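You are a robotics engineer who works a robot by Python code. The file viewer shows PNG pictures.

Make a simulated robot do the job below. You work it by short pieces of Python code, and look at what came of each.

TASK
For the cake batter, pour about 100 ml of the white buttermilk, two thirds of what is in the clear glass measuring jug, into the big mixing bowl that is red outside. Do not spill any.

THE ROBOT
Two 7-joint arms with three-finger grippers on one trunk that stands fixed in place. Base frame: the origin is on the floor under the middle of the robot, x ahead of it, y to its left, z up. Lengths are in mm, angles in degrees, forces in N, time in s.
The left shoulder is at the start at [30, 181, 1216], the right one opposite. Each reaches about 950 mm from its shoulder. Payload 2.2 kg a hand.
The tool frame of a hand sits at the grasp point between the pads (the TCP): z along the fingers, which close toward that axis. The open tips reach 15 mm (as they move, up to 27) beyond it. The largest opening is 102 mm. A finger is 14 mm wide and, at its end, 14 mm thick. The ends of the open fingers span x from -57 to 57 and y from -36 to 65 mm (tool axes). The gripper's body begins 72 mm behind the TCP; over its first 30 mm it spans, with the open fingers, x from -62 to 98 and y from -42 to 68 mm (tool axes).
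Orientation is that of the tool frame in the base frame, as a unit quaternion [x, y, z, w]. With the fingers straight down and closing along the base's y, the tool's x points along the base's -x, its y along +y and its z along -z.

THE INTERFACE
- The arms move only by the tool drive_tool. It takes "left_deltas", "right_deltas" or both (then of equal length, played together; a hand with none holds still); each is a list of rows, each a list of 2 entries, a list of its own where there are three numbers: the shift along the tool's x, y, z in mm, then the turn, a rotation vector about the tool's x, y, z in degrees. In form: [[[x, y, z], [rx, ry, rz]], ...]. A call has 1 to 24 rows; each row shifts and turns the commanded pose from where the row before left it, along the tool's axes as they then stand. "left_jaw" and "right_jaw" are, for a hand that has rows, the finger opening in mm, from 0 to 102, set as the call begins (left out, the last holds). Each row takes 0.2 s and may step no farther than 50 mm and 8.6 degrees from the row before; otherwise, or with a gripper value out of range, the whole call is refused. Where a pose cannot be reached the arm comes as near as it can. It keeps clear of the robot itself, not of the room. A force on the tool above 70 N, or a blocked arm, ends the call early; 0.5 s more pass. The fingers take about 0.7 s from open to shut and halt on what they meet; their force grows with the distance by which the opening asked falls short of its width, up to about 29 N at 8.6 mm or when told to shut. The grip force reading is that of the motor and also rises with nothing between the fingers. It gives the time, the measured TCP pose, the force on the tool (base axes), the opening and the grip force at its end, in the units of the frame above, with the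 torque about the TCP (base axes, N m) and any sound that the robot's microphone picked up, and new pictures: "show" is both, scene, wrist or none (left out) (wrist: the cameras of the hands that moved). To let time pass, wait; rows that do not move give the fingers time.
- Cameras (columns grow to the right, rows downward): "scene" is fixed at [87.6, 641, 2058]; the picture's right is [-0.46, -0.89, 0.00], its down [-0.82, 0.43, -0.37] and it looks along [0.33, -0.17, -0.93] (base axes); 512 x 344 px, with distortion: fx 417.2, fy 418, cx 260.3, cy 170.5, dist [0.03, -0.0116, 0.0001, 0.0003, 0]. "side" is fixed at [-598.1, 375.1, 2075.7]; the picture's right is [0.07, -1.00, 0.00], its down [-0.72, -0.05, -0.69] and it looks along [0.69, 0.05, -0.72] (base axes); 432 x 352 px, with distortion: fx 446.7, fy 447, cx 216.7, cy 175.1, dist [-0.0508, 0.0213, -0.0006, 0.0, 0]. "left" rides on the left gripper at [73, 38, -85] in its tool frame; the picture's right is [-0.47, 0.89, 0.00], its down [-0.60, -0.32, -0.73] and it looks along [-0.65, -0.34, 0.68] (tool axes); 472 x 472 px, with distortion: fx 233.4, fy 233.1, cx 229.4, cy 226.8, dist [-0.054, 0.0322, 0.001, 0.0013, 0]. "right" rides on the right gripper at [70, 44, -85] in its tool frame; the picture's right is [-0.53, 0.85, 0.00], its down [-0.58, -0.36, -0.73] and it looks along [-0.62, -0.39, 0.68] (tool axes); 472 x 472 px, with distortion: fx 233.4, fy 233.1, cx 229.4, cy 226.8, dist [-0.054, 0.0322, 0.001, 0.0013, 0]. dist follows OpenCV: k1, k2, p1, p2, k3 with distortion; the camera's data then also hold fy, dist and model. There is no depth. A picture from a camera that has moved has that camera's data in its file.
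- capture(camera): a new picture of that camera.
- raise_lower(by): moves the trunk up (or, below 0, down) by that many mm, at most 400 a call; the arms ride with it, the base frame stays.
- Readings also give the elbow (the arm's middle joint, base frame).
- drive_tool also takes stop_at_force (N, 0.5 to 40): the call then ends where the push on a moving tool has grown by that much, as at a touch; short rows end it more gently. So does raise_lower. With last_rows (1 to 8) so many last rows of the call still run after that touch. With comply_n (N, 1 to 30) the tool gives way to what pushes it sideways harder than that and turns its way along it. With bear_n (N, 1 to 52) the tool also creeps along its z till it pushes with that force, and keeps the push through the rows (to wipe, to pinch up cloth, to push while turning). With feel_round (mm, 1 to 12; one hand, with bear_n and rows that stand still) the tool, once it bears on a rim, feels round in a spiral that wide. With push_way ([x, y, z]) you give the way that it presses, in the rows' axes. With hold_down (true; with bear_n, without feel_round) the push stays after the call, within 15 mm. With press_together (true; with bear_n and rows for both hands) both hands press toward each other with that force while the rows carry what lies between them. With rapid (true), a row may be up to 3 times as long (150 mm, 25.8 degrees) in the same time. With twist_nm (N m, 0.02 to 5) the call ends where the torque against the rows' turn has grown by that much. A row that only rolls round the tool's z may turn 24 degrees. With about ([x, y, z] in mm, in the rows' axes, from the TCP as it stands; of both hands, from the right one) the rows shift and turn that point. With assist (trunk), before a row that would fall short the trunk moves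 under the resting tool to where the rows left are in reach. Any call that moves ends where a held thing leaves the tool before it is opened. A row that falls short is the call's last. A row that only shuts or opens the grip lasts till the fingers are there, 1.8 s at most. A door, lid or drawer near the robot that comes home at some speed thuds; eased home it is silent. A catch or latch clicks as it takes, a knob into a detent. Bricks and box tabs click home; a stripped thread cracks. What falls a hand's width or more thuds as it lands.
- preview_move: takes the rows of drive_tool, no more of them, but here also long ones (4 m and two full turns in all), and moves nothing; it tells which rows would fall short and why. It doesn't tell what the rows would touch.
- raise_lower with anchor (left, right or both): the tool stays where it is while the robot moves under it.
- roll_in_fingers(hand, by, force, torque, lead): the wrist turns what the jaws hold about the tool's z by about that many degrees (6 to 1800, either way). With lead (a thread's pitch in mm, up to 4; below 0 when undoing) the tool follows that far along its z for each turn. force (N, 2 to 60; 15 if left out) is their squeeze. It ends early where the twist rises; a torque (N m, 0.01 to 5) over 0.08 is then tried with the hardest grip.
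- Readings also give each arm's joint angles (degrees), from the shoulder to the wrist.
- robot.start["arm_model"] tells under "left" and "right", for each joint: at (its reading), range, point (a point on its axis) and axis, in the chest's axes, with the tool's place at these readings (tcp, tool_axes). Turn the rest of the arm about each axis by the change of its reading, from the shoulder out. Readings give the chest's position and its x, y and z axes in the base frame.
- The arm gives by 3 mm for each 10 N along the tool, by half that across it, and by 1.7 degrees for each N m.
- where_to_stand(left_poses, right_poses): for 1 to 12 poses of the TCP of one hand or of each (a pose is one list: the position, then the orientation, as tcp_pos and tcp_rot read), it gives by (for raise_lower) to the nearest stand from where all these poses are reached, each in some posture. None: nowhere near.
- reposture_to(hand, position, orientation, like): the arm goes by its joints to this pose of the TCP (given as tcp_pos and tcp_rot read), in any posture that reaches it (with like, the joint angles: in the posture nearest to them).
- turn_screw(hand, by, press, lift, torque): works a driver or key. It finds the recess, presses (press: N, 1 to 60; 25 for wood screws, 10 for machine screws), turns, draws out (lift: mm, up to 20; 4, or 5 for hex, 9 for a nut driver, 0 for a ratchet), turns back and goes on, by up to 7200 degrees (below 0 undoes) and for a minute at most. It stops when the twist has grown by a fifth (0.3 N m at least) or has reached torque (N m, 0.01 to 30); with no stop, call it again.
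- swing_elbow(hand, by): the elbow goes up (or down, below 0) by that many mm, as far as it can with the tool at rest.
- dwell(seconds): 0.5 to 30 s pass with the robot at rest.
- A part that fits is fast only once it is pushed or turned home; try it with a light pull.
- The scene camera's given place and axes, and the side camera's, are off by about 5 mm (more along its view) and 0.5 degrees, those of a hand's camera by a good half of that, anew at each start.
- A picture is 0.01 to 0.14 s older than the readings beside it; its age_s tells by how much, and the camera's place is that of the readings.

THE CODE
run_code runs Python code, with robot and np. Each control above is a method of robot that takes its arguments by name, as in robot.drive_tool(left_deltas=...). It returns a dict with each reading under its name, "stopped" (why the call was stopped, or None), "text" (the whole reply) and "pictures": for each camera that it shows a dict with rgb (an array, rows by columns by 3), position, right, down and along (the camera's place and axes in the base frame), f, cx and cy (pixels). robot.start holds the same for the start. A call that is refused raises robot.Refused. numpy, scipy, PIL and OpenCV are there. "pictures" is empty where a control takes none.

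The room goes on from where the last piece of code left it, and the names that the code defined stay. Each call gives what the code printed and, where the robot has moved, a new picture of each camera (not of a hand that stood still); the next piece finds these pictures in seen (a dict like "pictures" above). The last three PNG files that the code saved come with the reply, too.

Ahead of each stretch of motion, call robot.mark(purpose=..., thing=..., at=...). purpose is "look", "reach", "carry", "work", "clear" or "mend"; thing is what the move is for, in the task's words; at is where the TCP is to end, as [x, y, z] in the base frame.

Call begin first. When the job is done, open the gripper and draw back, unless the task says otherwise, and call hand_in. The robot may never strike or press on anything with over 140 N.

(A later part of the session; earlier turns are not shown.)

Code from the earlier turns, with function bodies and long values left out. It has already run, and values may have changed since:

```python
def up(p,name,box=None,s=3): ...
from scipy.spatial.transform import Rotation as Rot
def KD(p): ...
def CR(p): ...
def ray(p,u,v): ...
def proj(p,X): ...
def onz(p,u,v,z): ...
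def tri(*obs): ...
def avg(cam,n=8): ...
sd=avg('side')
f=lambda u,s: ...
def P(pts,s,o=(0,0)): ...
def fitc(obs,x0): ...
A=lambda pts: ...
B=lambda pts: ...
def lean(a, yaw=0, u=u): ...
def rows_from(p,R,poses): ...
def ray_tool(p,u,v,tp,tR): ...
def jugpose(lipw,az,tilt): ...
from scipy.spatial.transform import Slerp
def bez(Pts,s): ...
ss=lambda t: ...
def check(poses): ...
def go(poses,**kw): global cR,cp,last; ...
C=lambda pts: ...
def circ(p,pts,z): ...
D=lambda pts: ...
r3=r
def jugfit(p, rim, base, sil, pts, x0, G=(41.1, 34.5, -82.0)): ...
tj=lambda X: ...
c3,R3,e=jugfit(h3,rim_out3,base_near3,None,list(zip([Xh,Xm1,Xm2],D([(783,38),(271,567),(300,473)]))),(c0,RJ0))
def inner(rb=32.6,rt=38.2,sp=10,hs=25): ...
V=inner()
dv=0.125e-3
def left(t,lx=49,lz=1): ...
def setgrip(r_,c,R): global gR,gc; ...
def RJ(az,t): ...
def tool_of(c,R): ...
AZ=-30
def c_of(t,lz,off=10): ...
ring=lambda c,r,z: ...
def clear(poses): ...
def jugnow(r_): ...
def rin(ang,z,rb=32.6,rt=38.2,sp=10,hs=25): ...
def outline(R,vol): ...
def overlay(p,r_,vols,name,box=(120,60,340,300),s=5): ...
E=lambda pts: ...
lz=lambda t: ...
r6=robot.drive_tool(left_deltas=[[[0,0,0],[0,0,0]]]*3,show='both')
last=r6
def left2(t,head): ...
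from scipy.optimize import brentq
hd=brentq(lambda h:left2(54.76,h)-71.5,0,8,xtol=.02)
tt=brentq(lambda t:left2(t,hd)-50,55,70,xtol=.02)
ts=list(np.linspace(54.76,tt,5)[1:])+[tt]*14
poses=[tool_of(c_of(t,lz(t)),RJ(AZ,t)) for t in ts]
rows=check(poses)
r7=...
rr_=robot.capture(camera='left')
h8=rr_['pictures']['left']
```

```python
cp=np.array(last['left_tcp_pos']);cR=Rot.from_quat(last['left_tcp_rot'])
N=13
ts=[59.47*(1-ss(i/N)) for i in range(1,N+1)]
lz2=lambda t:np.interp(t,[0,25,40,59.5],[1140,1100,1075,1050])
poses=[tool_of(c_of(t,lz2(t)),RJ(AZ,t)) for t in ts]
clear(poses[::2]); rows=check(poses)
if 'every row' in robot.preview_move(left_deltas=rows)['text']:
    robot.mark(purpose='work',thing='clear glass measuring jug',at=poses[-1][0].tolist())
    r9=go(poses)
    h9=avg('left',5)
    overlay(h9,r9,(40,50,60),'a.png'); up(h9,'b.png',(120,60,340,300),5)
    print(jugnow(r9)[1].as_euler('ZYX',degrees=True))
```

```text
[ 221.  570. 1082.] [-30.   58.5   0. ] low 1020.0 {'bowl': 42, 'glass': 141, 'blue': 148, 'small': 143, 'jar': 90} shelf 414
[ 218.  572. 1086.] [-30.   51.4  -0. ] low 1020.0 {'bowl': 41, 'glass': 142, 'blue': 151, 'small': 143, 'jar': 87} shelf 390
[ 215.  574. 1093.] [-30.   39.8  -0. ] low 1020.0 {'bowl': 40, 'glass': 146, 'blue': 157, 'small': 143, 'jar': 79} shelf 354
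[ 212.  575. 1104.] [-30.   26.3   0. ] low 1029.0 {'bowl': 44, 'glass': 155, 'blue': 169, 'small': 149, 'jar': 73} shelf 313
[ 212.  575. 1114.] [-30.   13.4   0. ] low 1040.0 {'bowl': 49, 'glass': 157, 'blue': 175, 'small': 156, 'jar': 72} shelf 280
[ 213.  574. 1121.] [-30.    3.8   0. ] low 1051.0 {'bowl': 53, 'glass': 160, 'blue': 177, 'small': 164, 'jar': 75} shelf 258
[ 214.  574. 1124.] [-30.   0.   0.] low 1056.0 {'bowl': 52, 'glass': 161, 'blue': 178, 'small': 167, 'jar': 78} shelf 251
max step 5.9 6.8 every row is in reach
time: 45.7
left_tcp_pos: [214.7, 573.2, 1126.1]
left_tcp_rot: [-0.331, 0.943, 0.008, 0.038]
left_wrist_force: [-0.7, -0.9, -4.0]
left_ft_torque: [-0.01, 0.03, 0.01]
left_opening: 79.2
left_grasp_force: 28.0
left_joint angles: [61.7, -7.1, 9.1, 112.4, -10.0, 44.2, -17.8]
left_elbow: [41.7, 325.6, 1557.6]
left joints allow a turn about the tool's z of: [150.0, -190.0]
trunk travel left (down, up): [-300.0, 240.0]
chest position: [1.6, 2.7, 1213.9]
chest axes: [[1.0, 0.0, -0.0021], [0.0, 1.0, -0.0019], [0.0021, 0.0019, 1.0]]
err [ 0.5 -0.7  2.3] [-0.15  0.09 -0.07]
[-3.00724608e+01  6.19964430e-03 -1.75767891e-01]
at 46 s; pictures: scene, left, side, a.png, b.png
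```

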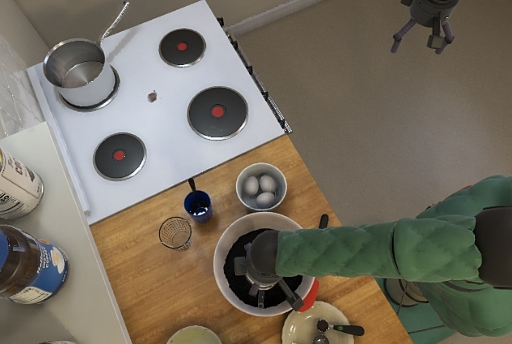

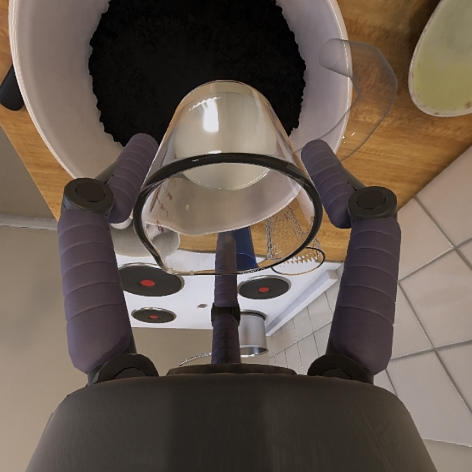

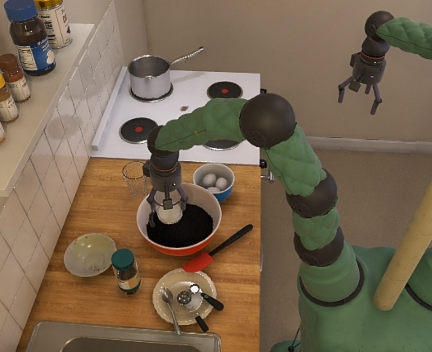

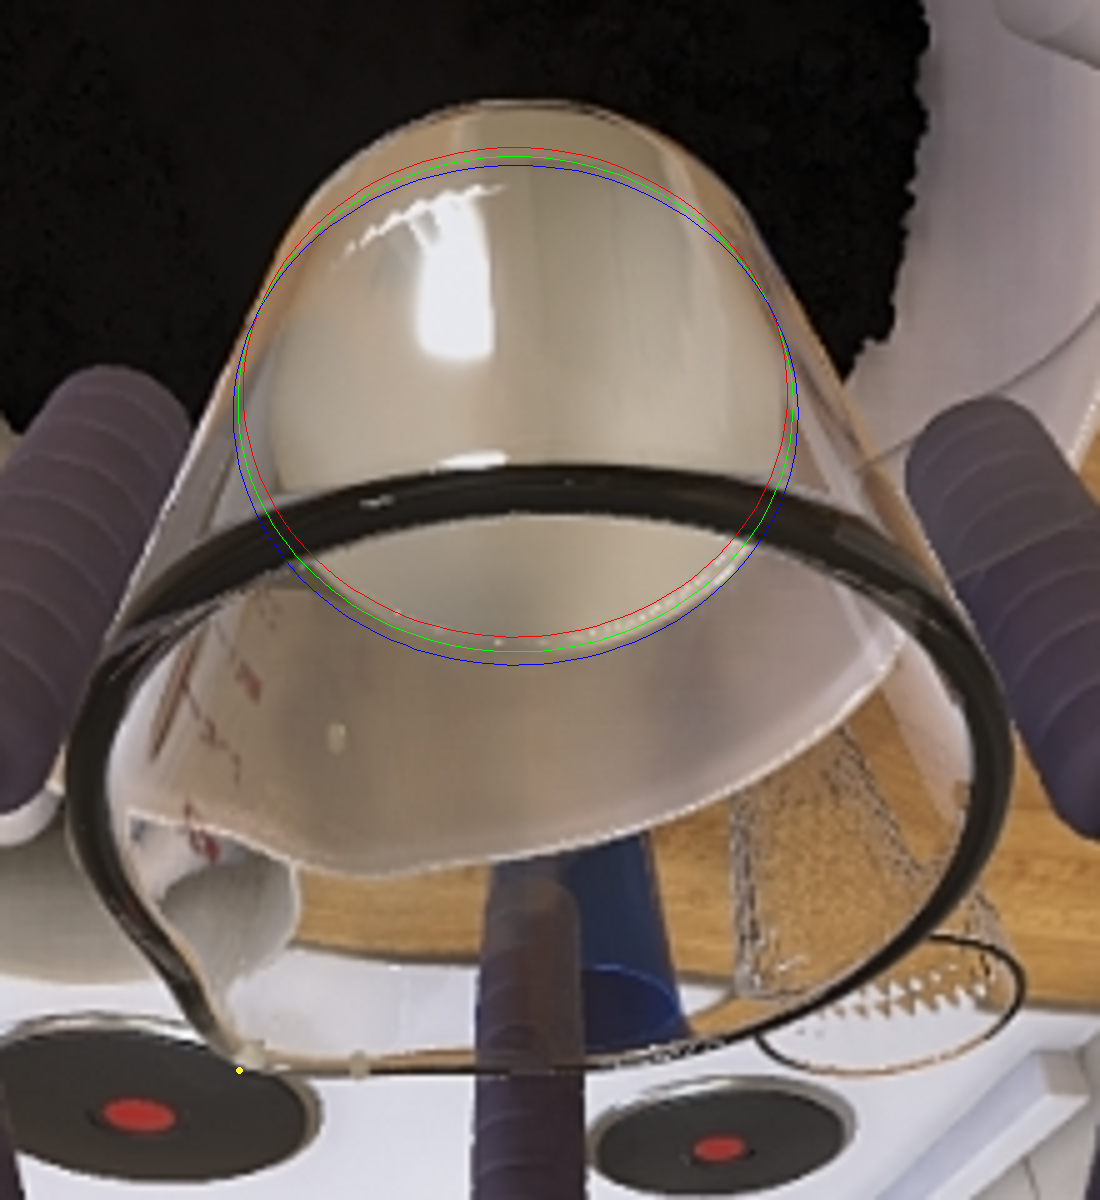

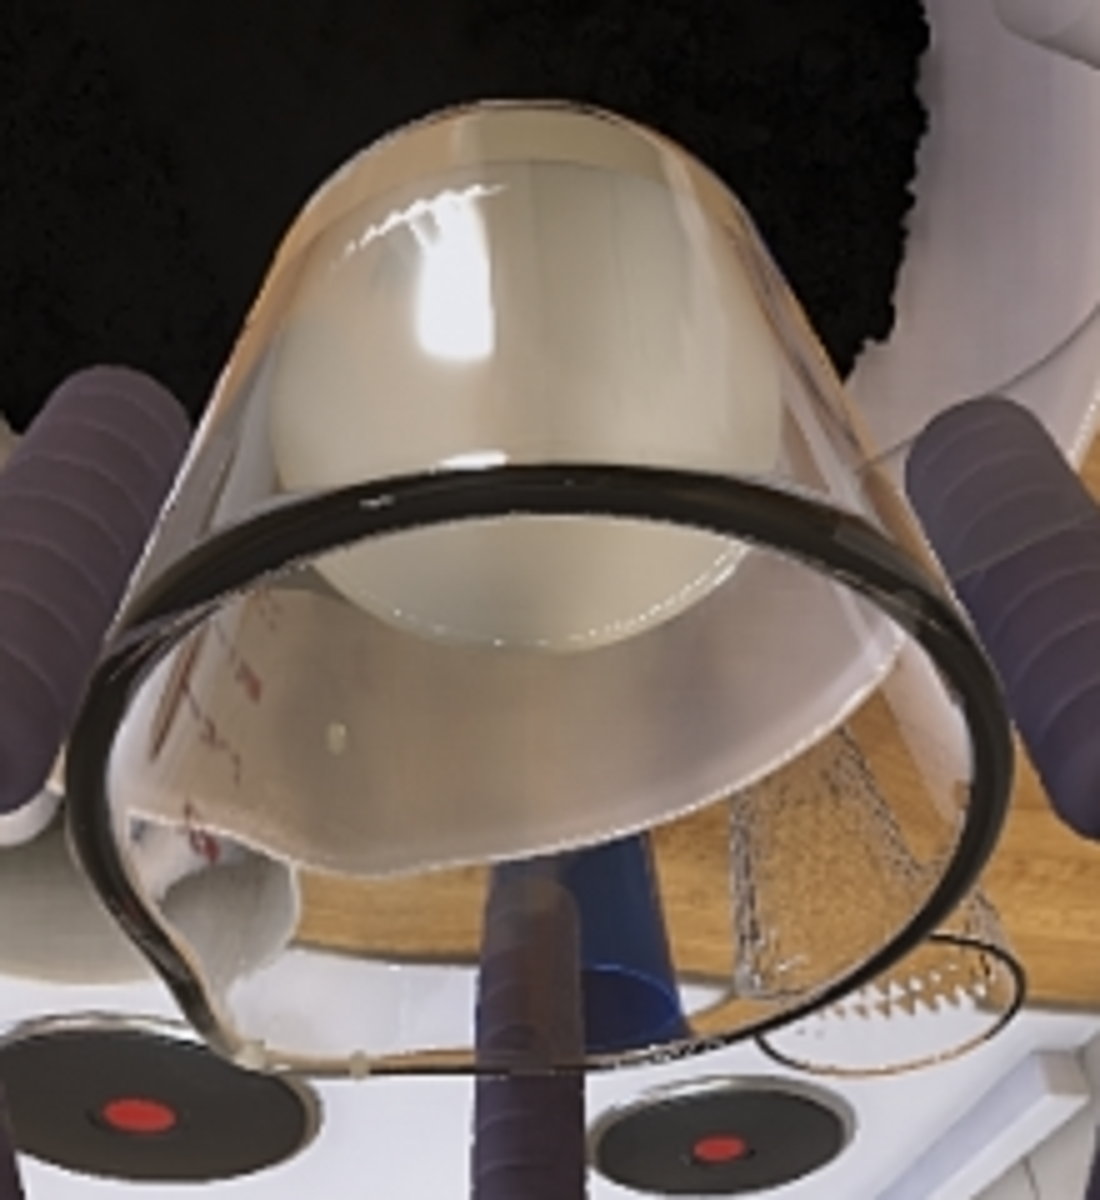

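```python
cp=np.array(last['left_tcp_pos']);cR=Rot.from_quat(last['left_tcp_rot'])
c9,R9=jugnow(r9)
cT=c3+[0,0,10]
sl=Slerp([0,1],Rot.concatenate([R9,R3]))
N=20
poses=[tool_of(bez([c9,[235,660,1145],[305,790,1170],cT+[0,0,125],cT],ss(i/N)),sl(ss(min(1,ss(i/N)/.9)))) for i in range(1,N+1)]
clear(poses); rows=check(poses)
T3=np.array(r3['left_tcp_pos']);Q3=Rot.from_quat(r3['left_tcp_rot'])
if 'every row' in robot.preview_move(left_deltas=rows)['text']:
    robot.mark(purpose='carry',thing='clear glass measuring jug',at=T3.tolist())
    r10=go(poses)
    if not r10['stopped']:
        cp=np.array(last['left_tcp_pos']);cR=Rot.from_quat(last['left_tcp_rot'])
        poses=[(cp+(T3+[0,0,-1]-cp)*s,Q3) for s in (.25,.5,.7,.85,1)]
        r11=go(poses,stop_at_force=5)
        up(avg('left',3),'a.png',(70,40,400,400),3)
```

```text
[ 215.  576. 1126.] [-30.1   0.   -0.2] low 1058.0 {'bowl': 54, 'glass': 160, 'blue': 178, 'small': 168, 'jar': 78} shelf 247
[ 218.  583. 1127.] [-30.    0.   -0.2] low 1059.0 {'bowl': 54, 'glass': 154, 'blue': 174, 'small': 163, 'jar': 76} shelf 240
[ 222.  596. 1127.] [-29.6   0.   -0.2] low 1060.0 {'bowl': 54, 'glass': 144, 'blue': 169, 'small': 156, 'jar': 74} shelf 229
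[ 228.  613. 1129.] [-28.8  -0.   -0.1] low 1061.0 {'bowl': 48, 'glass': 131, 'blue': 162, 'small': 147, 'jar': 73} shelf 214
[ 236.  634. 1130.] [-27.3  -0.   -0.1] low 1062.0 {'bowl': 40, 'glass': 116, 'blue': 156, 'small': 138, 'jar': 77} shelf 195
[ 246.  658. 1132.] [-25.1  -0.   -0. ] low 1064.0 {'bowl': 40, 'glass': 101, 'blue': 152, 'small': 130, 'jar': 86} shelf 175
[ 258.  685. 1133.] [-22.1  -0.1   0. ] low 1066.0 {'bowl': 41, 'glass': 84, 'blue': 145, 'small': 125, 'jar': 99} shelf 154
[ 271.  712. 1134.] [-18.4  -0.1   0.1] low 1066.0 {'bowl': 41, 'glass': 68, 'blue': 140, 'small': 121, 'jar': 116} shelf 134
[ 284.  740. 1132.] [-14.3  -0.2   0.2] low 1064.0 {'bowl': 46, 'glass': 56, 'blue': 139, 'small': 119, 'jar': 135} shelf 120
[ 296.  765. 1128.] [-10.1  -0.3   0.3] low 1060.0 {'bowl': 63, 'glass': 48, 'blue': 141, 'small': 117, 'jar': 153} shelf 113
[ 308.  788. 1120.] [-6.  -0.4  0.4] low 1052.0 {'bowl': 81, 'glass': 45, 'blue': 144, 'small': 114, 'jar': 171} shelf 114
[ 318.  807. 1109.] [-2.3 -0.4  0.5] low 1041.0 {'bowl': 99, 'glass': 46, 'blue': 148, 'small': 106, 'jar': 186} shelf 124
[ 326.  823. 1095.] [ 0.6 -0.5  0.6] low 1027.0 {'bowl': 114, 'glass': 52, 'blue': 150, 'small': 98, 'jar': 193} shelf 138
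[ 332.  834. 1078.] [ 2.7 -0.5  0.6] low 1010.0 {'bowl': 126, 'glass': 47, 'blue': 150, 'small': 88, 'jar': 194} shelf 155
[ 337.  841. 1059.] [ 3.8 -0.6  0.6] low 991.0 {'bowl': 129, 'glass': 49, 'blue': 148, 'small': 79, 'jar': 193} shelf 174
[ 339.  846. 1040.] [ 4.2 -0.6  0.6] low 972.0 {'bowl': 121, 'glass': 41, 'blue': 143, 'small': 69, 'jar': 192} shelf 193
[ 341.  848. 1022.] [ 4.2 -0.6  0.6] low 954.0 {'bowl': 110, 'glass': 37, 'blue': 141, 'small': 63, 'jar': 190} shelf 211
[ 341.  849. 1007.] [ 4.2 -0.6  0.6] low 939.0 {'bowl': 102, 'glass': 40, 'blue': 140, 'small': 60, 'jar': 189} shelf 226
[341. 849. 997.] [ 4.2 -0.6  0.6] low 929.0 {'bowl': 97, 'glass': 38, 'blue': 140, 'small': 60, 'jar': 189} shelf 236
[341. 850. 994.] [ 4.2 -0.6  0.6] low 925.0 {'bowl': 95, 'glass': 38, 'blue': 140, 'small': 61, 'jar': 189} shelf 239
max step 30.5 4.3 every row is in reach
time: 50.9
left_tcp_pos: [341.1, 851.3, 994.4]
left_tcp_rot: [-0.595, 0.802, 0.022, 0.041]
left_wrist_force: [0.2, -0.2, -3.7]
left_ft_torque: [0.05, -0.02, 0.03]
left_opening: 79.2
left_grasp_force: 29.1
left_joint angles: [63.6, 57.1, -4.4, 35.8, -9.3, 68.0, 10.7]
left_elbow: [174.6, 521.8, 1288.3]
left joints allow a turn about the tool's z of: [180.0, -160.0]
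trunk travel left (down, up): [-300.0, 240.0]
chest position: [5.1, 2.7, 1214.2]
chest axes: [[1.0, 0.0, -0.0027], [0.0, 1.0, -0.0031], [0.0027, 0.0031, 1.0]]
err [-0.3  1.8  0.8] [-0.07  0.08  0.16]
time: 52.2
left_tcp_pos: [341.9, 848.7, 984.0]
left_tcp_rot: [-0.595, 0.802, 0.022, 0.042]
left_wrist_force: [0.4, -0.2, -3.0]
left_ft_torque: [-0.02, -0.06, -0.04]
left_opening: 79.2
left_grasp_force: 29.1
left_joint angles: [63.7, 56.8, -3.6, 36.9, -9.3, 66.4, 10.9]
left_elbow: [174.8, 523.1, 1285.8]
left joints allow a turn about the tool's z of: [180.0, -160.0]
trunk travel left (down, up): [-300.0, 240.0]
chest position: [5.1, 2.5, 1214.2]
chest axes: [[1.0, 0.0, -0.0027], [0.0, 1.0, -0.003], [0.0027, 0.003, 1.0]]
err [ 0.5 -0.8  1.4] [-0.   -0.01  0.16]
at 52 s; pictures: scene, left, side, a.png
```

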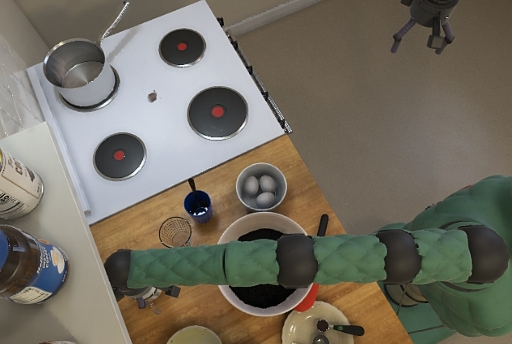

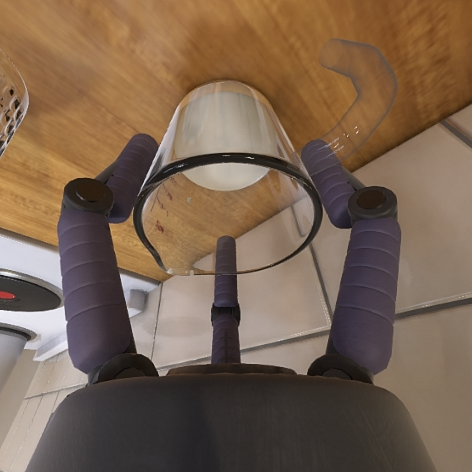

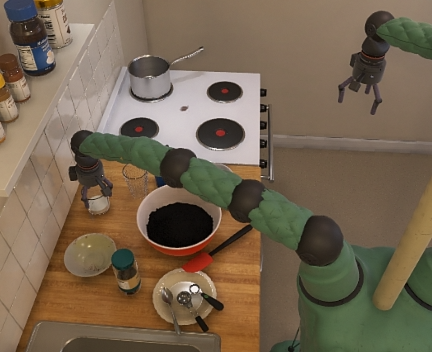

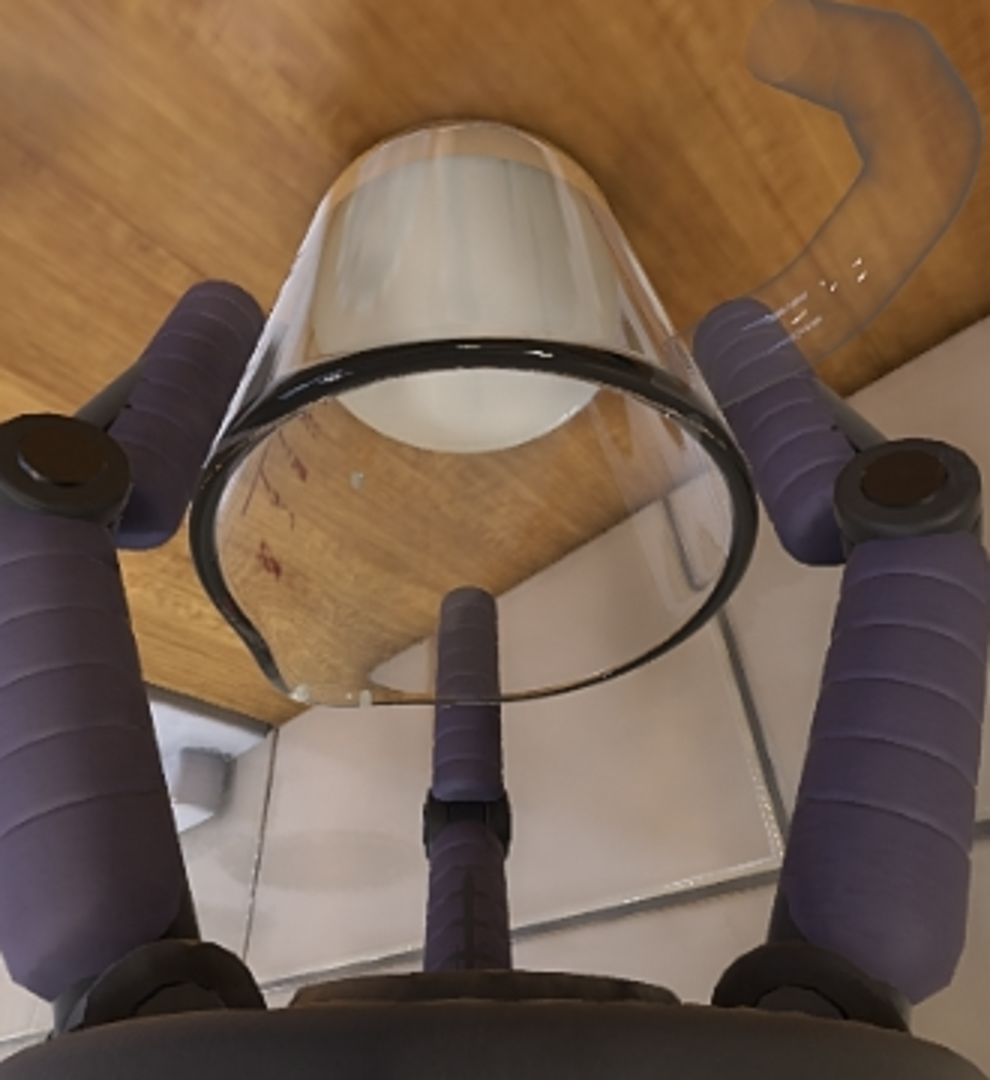

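```python
cp=np.array(last['left_tcp_pos']);cR=Rot.from_quat(last['left_tcp_rot'])
T=cp+[0,0,-2]
robot.mark(purpose='carry',thing='clear glass measuring jug',at=T.tolist())
r12=go([(cp+[0,0,-1],cR),(T,cR)],stop_at_force=5)
if r12['left_wrist_force'][2]>-1.5:
    cp=np.array(last['left_tcp_pos']);cR=Rot.from_quat(last['left_tcp_rot'])
    robot.mark(purpose='clear',thing='clear glass measuring jug',at=[320,640,1190])
    r13=go([(cp,cR)]*2,left_jaw=102)
```

```text
time: 53.5
left_tcp_pos: [342.0, 848.7, 984.1]
left_tcp_rot: [-0.595, 0.802, 0.022, 0.041]
left_wrist_force: [-1.7, 1.0, -0.5]
left_ft_torque: [-0.02, -0.02, 0.04]
left_opening: 79.2
left_grasp_force: 28.7
left_joint angles: [63.7, 57.1, -3.7, 36.5, -9.3, 66.7, 11.0]
left_elbow: [174.7, 521.5, 1283.2]
left joints allow a turn about the tool's z of: [180.0, -160.0]
trunk travel left (down, up): [-299.0, 241.0]
chest position: [4.9, 2.4, 1214.2]
chest axes: [[1.0, 0.0, -0.0025], [0.0, 1.0, -0.0029], [0.0025, 0.0029, 1.0]]
stopped in row 2 (left hand): the force on the tool changed by as much as was asked; the commanded pose now lies on the row's line, as far along as the tool got
err [0.1 0.  2.1] [-0.07  0.09  0.  ]
time: 54.6
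left_tcp_pos: [342.0, 848.1, 983.3]
left_tcp_rot: [-0.595, 0.802, 0.023, 0.045]
left_wrist_force: [0.0, -0.6, -0.1]
left_mean force: [0.3, 0.22, -0.27]
left_ft_torque: [-0.03, 0.04, 0.02]
left_opening: 99.6
left_grasp_force: 0.1
left_joint angles: [63.7, 56.0, -3.1, 37.9, -9.4, 65.4, 11.1]
left_elbow: [173.7, 520.0, 1291.6]
left joints allow a turn about the tool's z of: [180.0, -160.0]
trunk travel left (down, up): [-299.0, 241.0]
chest position: [5.0, 2.2, 1214.2]
chest axes: [[1.0, 0.0, -0.0026], [0.0, 1.0, -0.0028], [0.0026, 0.0028, 1.0]]
err [ 0.  -0.6 -0.8] [ 0.36 -0.3  -0.01]
at 55 s; pictures: scene, left, side
```

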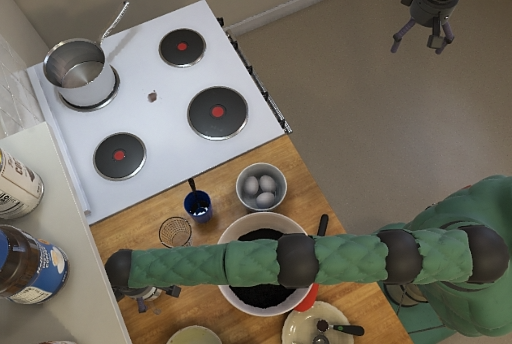

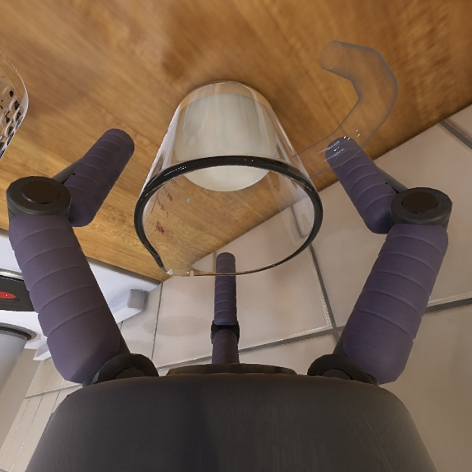

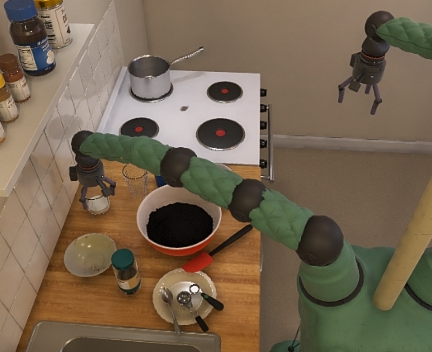

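```python
cp=np.array(last['left_tcp_pos']);cR=Rot.from_quat(last['left_tcp_rot'])
End=np.array([390,600,1210.])
poses=[(cp+[0,0,z],cR) for z in (5,17,35,57)]
top=cp+[0,0,57]
poses+=[(bez([top,top+[0,0,65],[350,760,1140],End],s),cR) for s in (.12,.25,.38,.51,.63,.74,.84,.92,.975,1)]
for p,Q in poses:
    w=p-228*Q.apply([0,0,1]); print(p.round(),round(np.hypot(max(790-w[1],0),max(1460-w[2],0))))
rows=check(poses)
if 'every row' in robot.preview_move(left_deltas=rows)['text']:
    robot.mark(purpose='clear',thing='clear glass measuring jug',at=End.tolist())
    r14=go(poses)
    scE=avg('scene',4); sdE=avg('side',4); hE=avg('left',3)
    up(scE,'a.png',(90,150,380,344),5)
    a=np.hstack([sd['rgb'][140:300,55:245],sdE['rgb'][140:300,55:245]]); up({'rgb':a},'b.png',s=4); up(hE,'c.png',s=2)
```

```text
[342. 848. 988.] 245
[ 342.  848. 1000.] 233
[ 342.  848. 1018.] 215
[ 342.  848. 1040.] 193
[ 342.  844. 1063.] 171
[ 344.  832. 1084.] 149
[ 347.  811. 1105.] 128
[ 351.  782. 1125.] 112
[ 358.  747. 1143.] 110
[ 365.  710. 1161.] 124
[ 373.  671. 1179.] 150
[ 381.  637. 1194.] 178
[ 387.  612. 1205.] 201
[ 390.  600. 1210.] 212
max step 43.3 0.0 every row is in reach
time: 58.3
left_tcp_pos: [388.5, 600.5, 1212.1]
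left_tcp_rot: [-0.595, 0.802, 0.023, 0.045]
left_wrist_force: [-0.8, 1.0, 0.0]
left_ft_torque: [-0.02, 0.01, 0.01]
left_opening: 99.6
left_grasp_force: 0.1
left_joint angles: [40.4, 7.6, 5.9, 84.2, -19.1, 64.5, 37.8]
left_elbow: [112.2, 367.7, 1530.1]
left joints allow a turn about the tool's z of: [210.0, -130.0]
trunk travel left (down, up): [-299.0, 241.0]
chest position: [3.0, 2.7, 1214.2]
chest axes: [[1.0, 0.0, -0.0025], [0.0, 1.0, -0.0018], [0.0025, 0.0018, 1.0]]
err [-1.5  0.5  2.1] [0. 0. 0.]
at 58 s; pictures: scene, left, side, a.png, b.png, c.png
```

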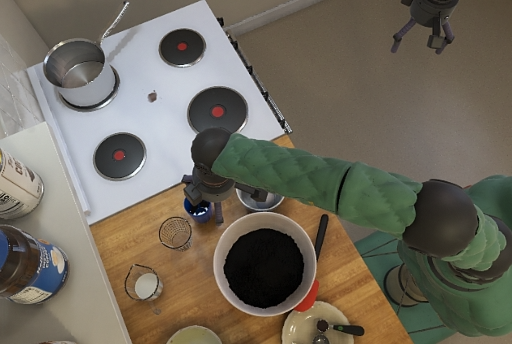

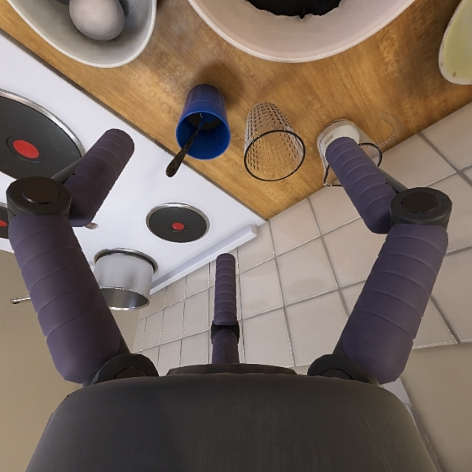

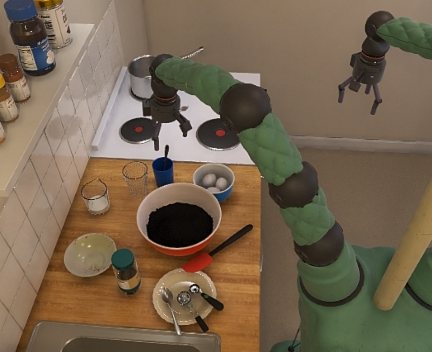

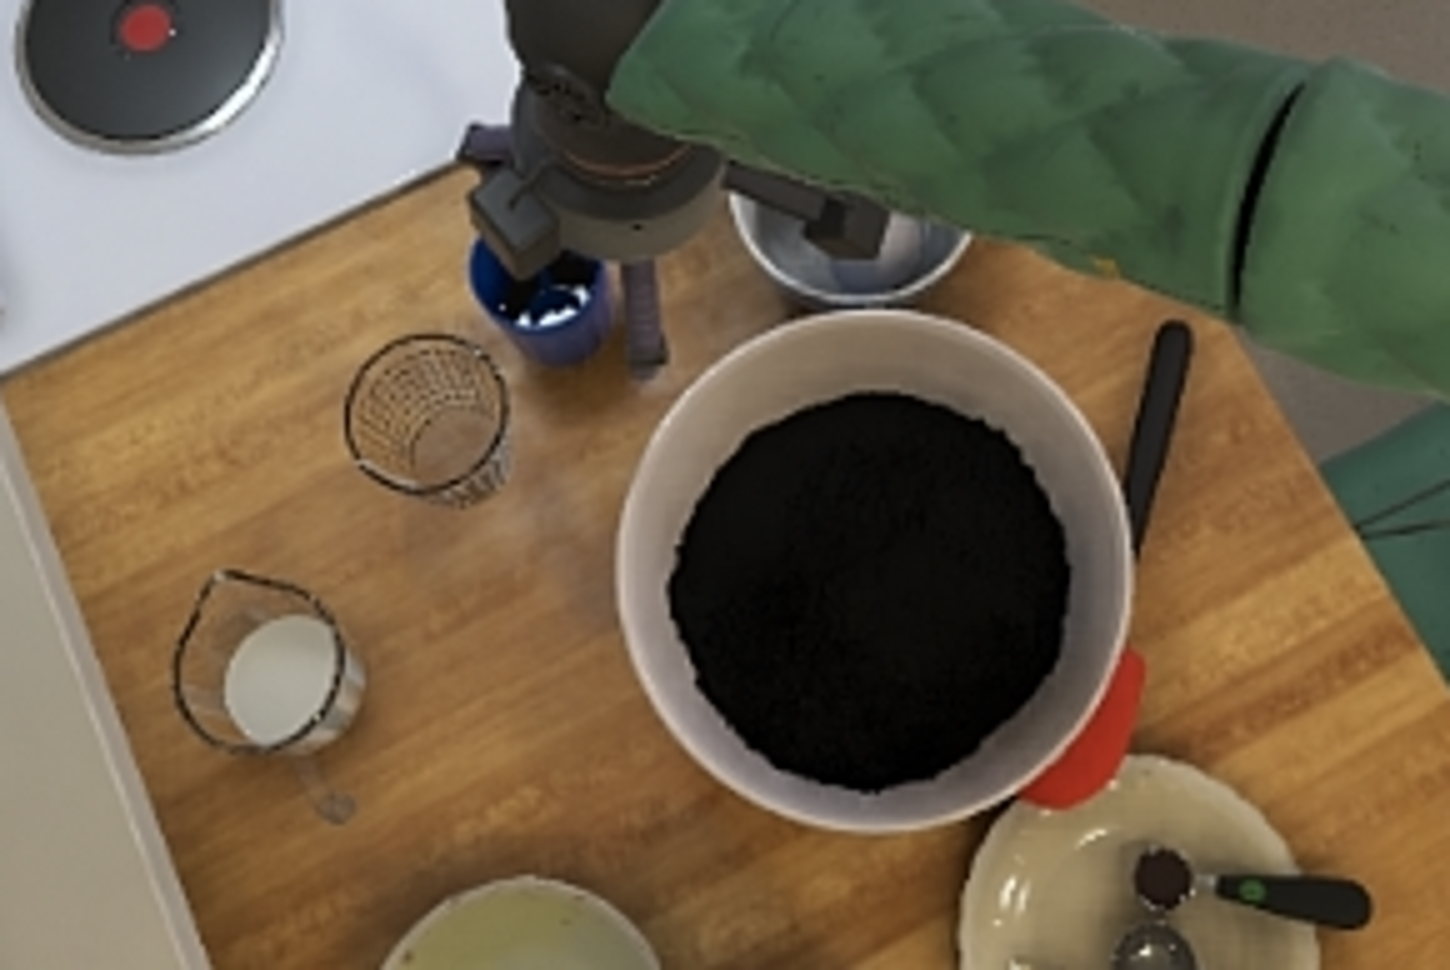

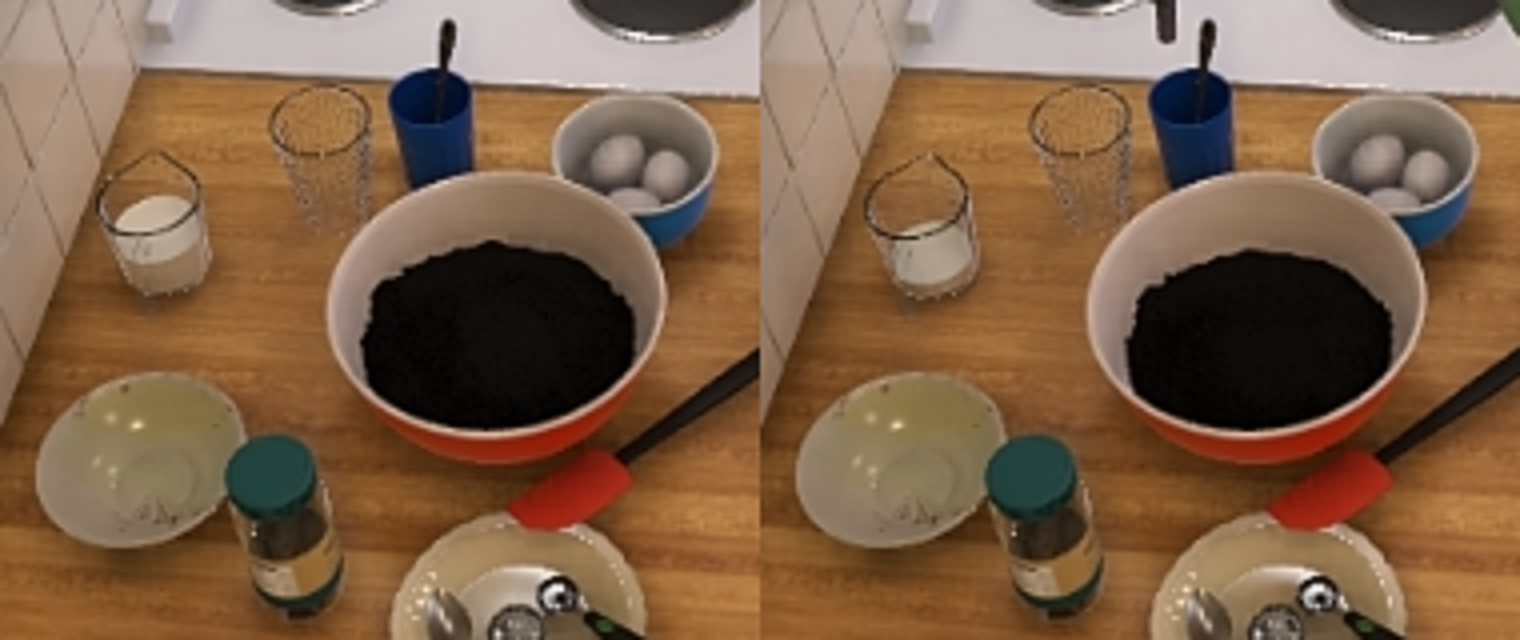

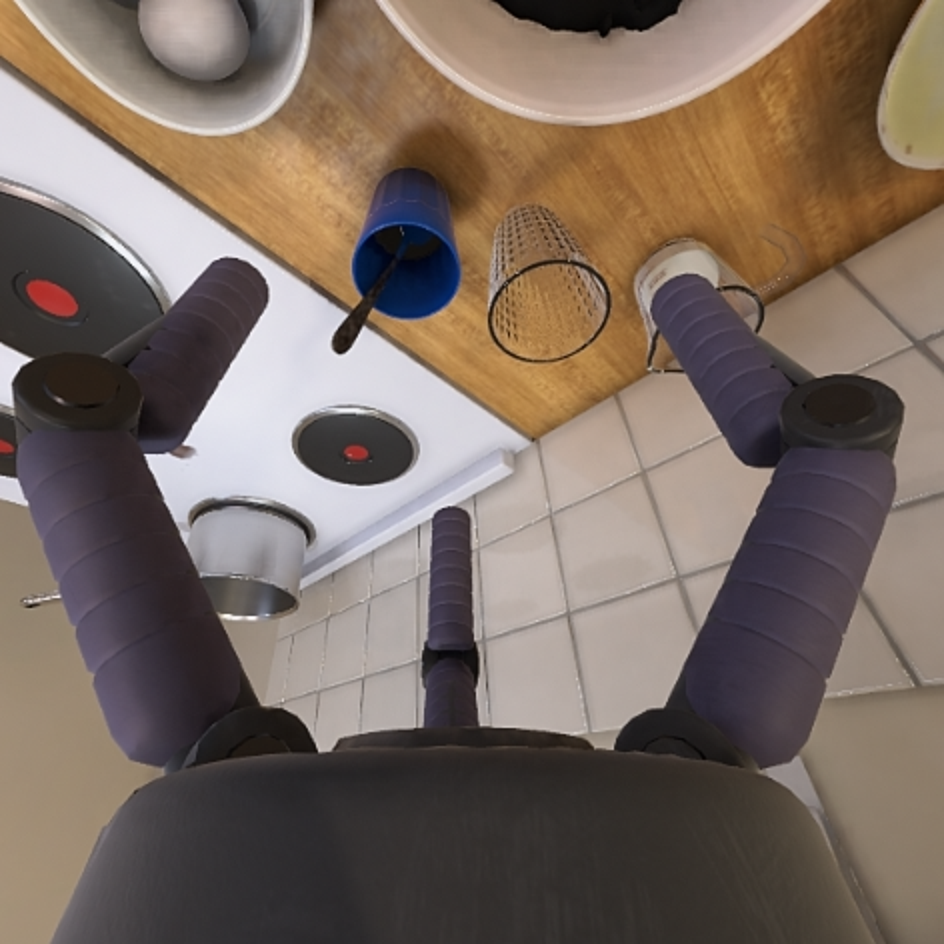

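Request:
hand_in()

```text
Handed in.
```

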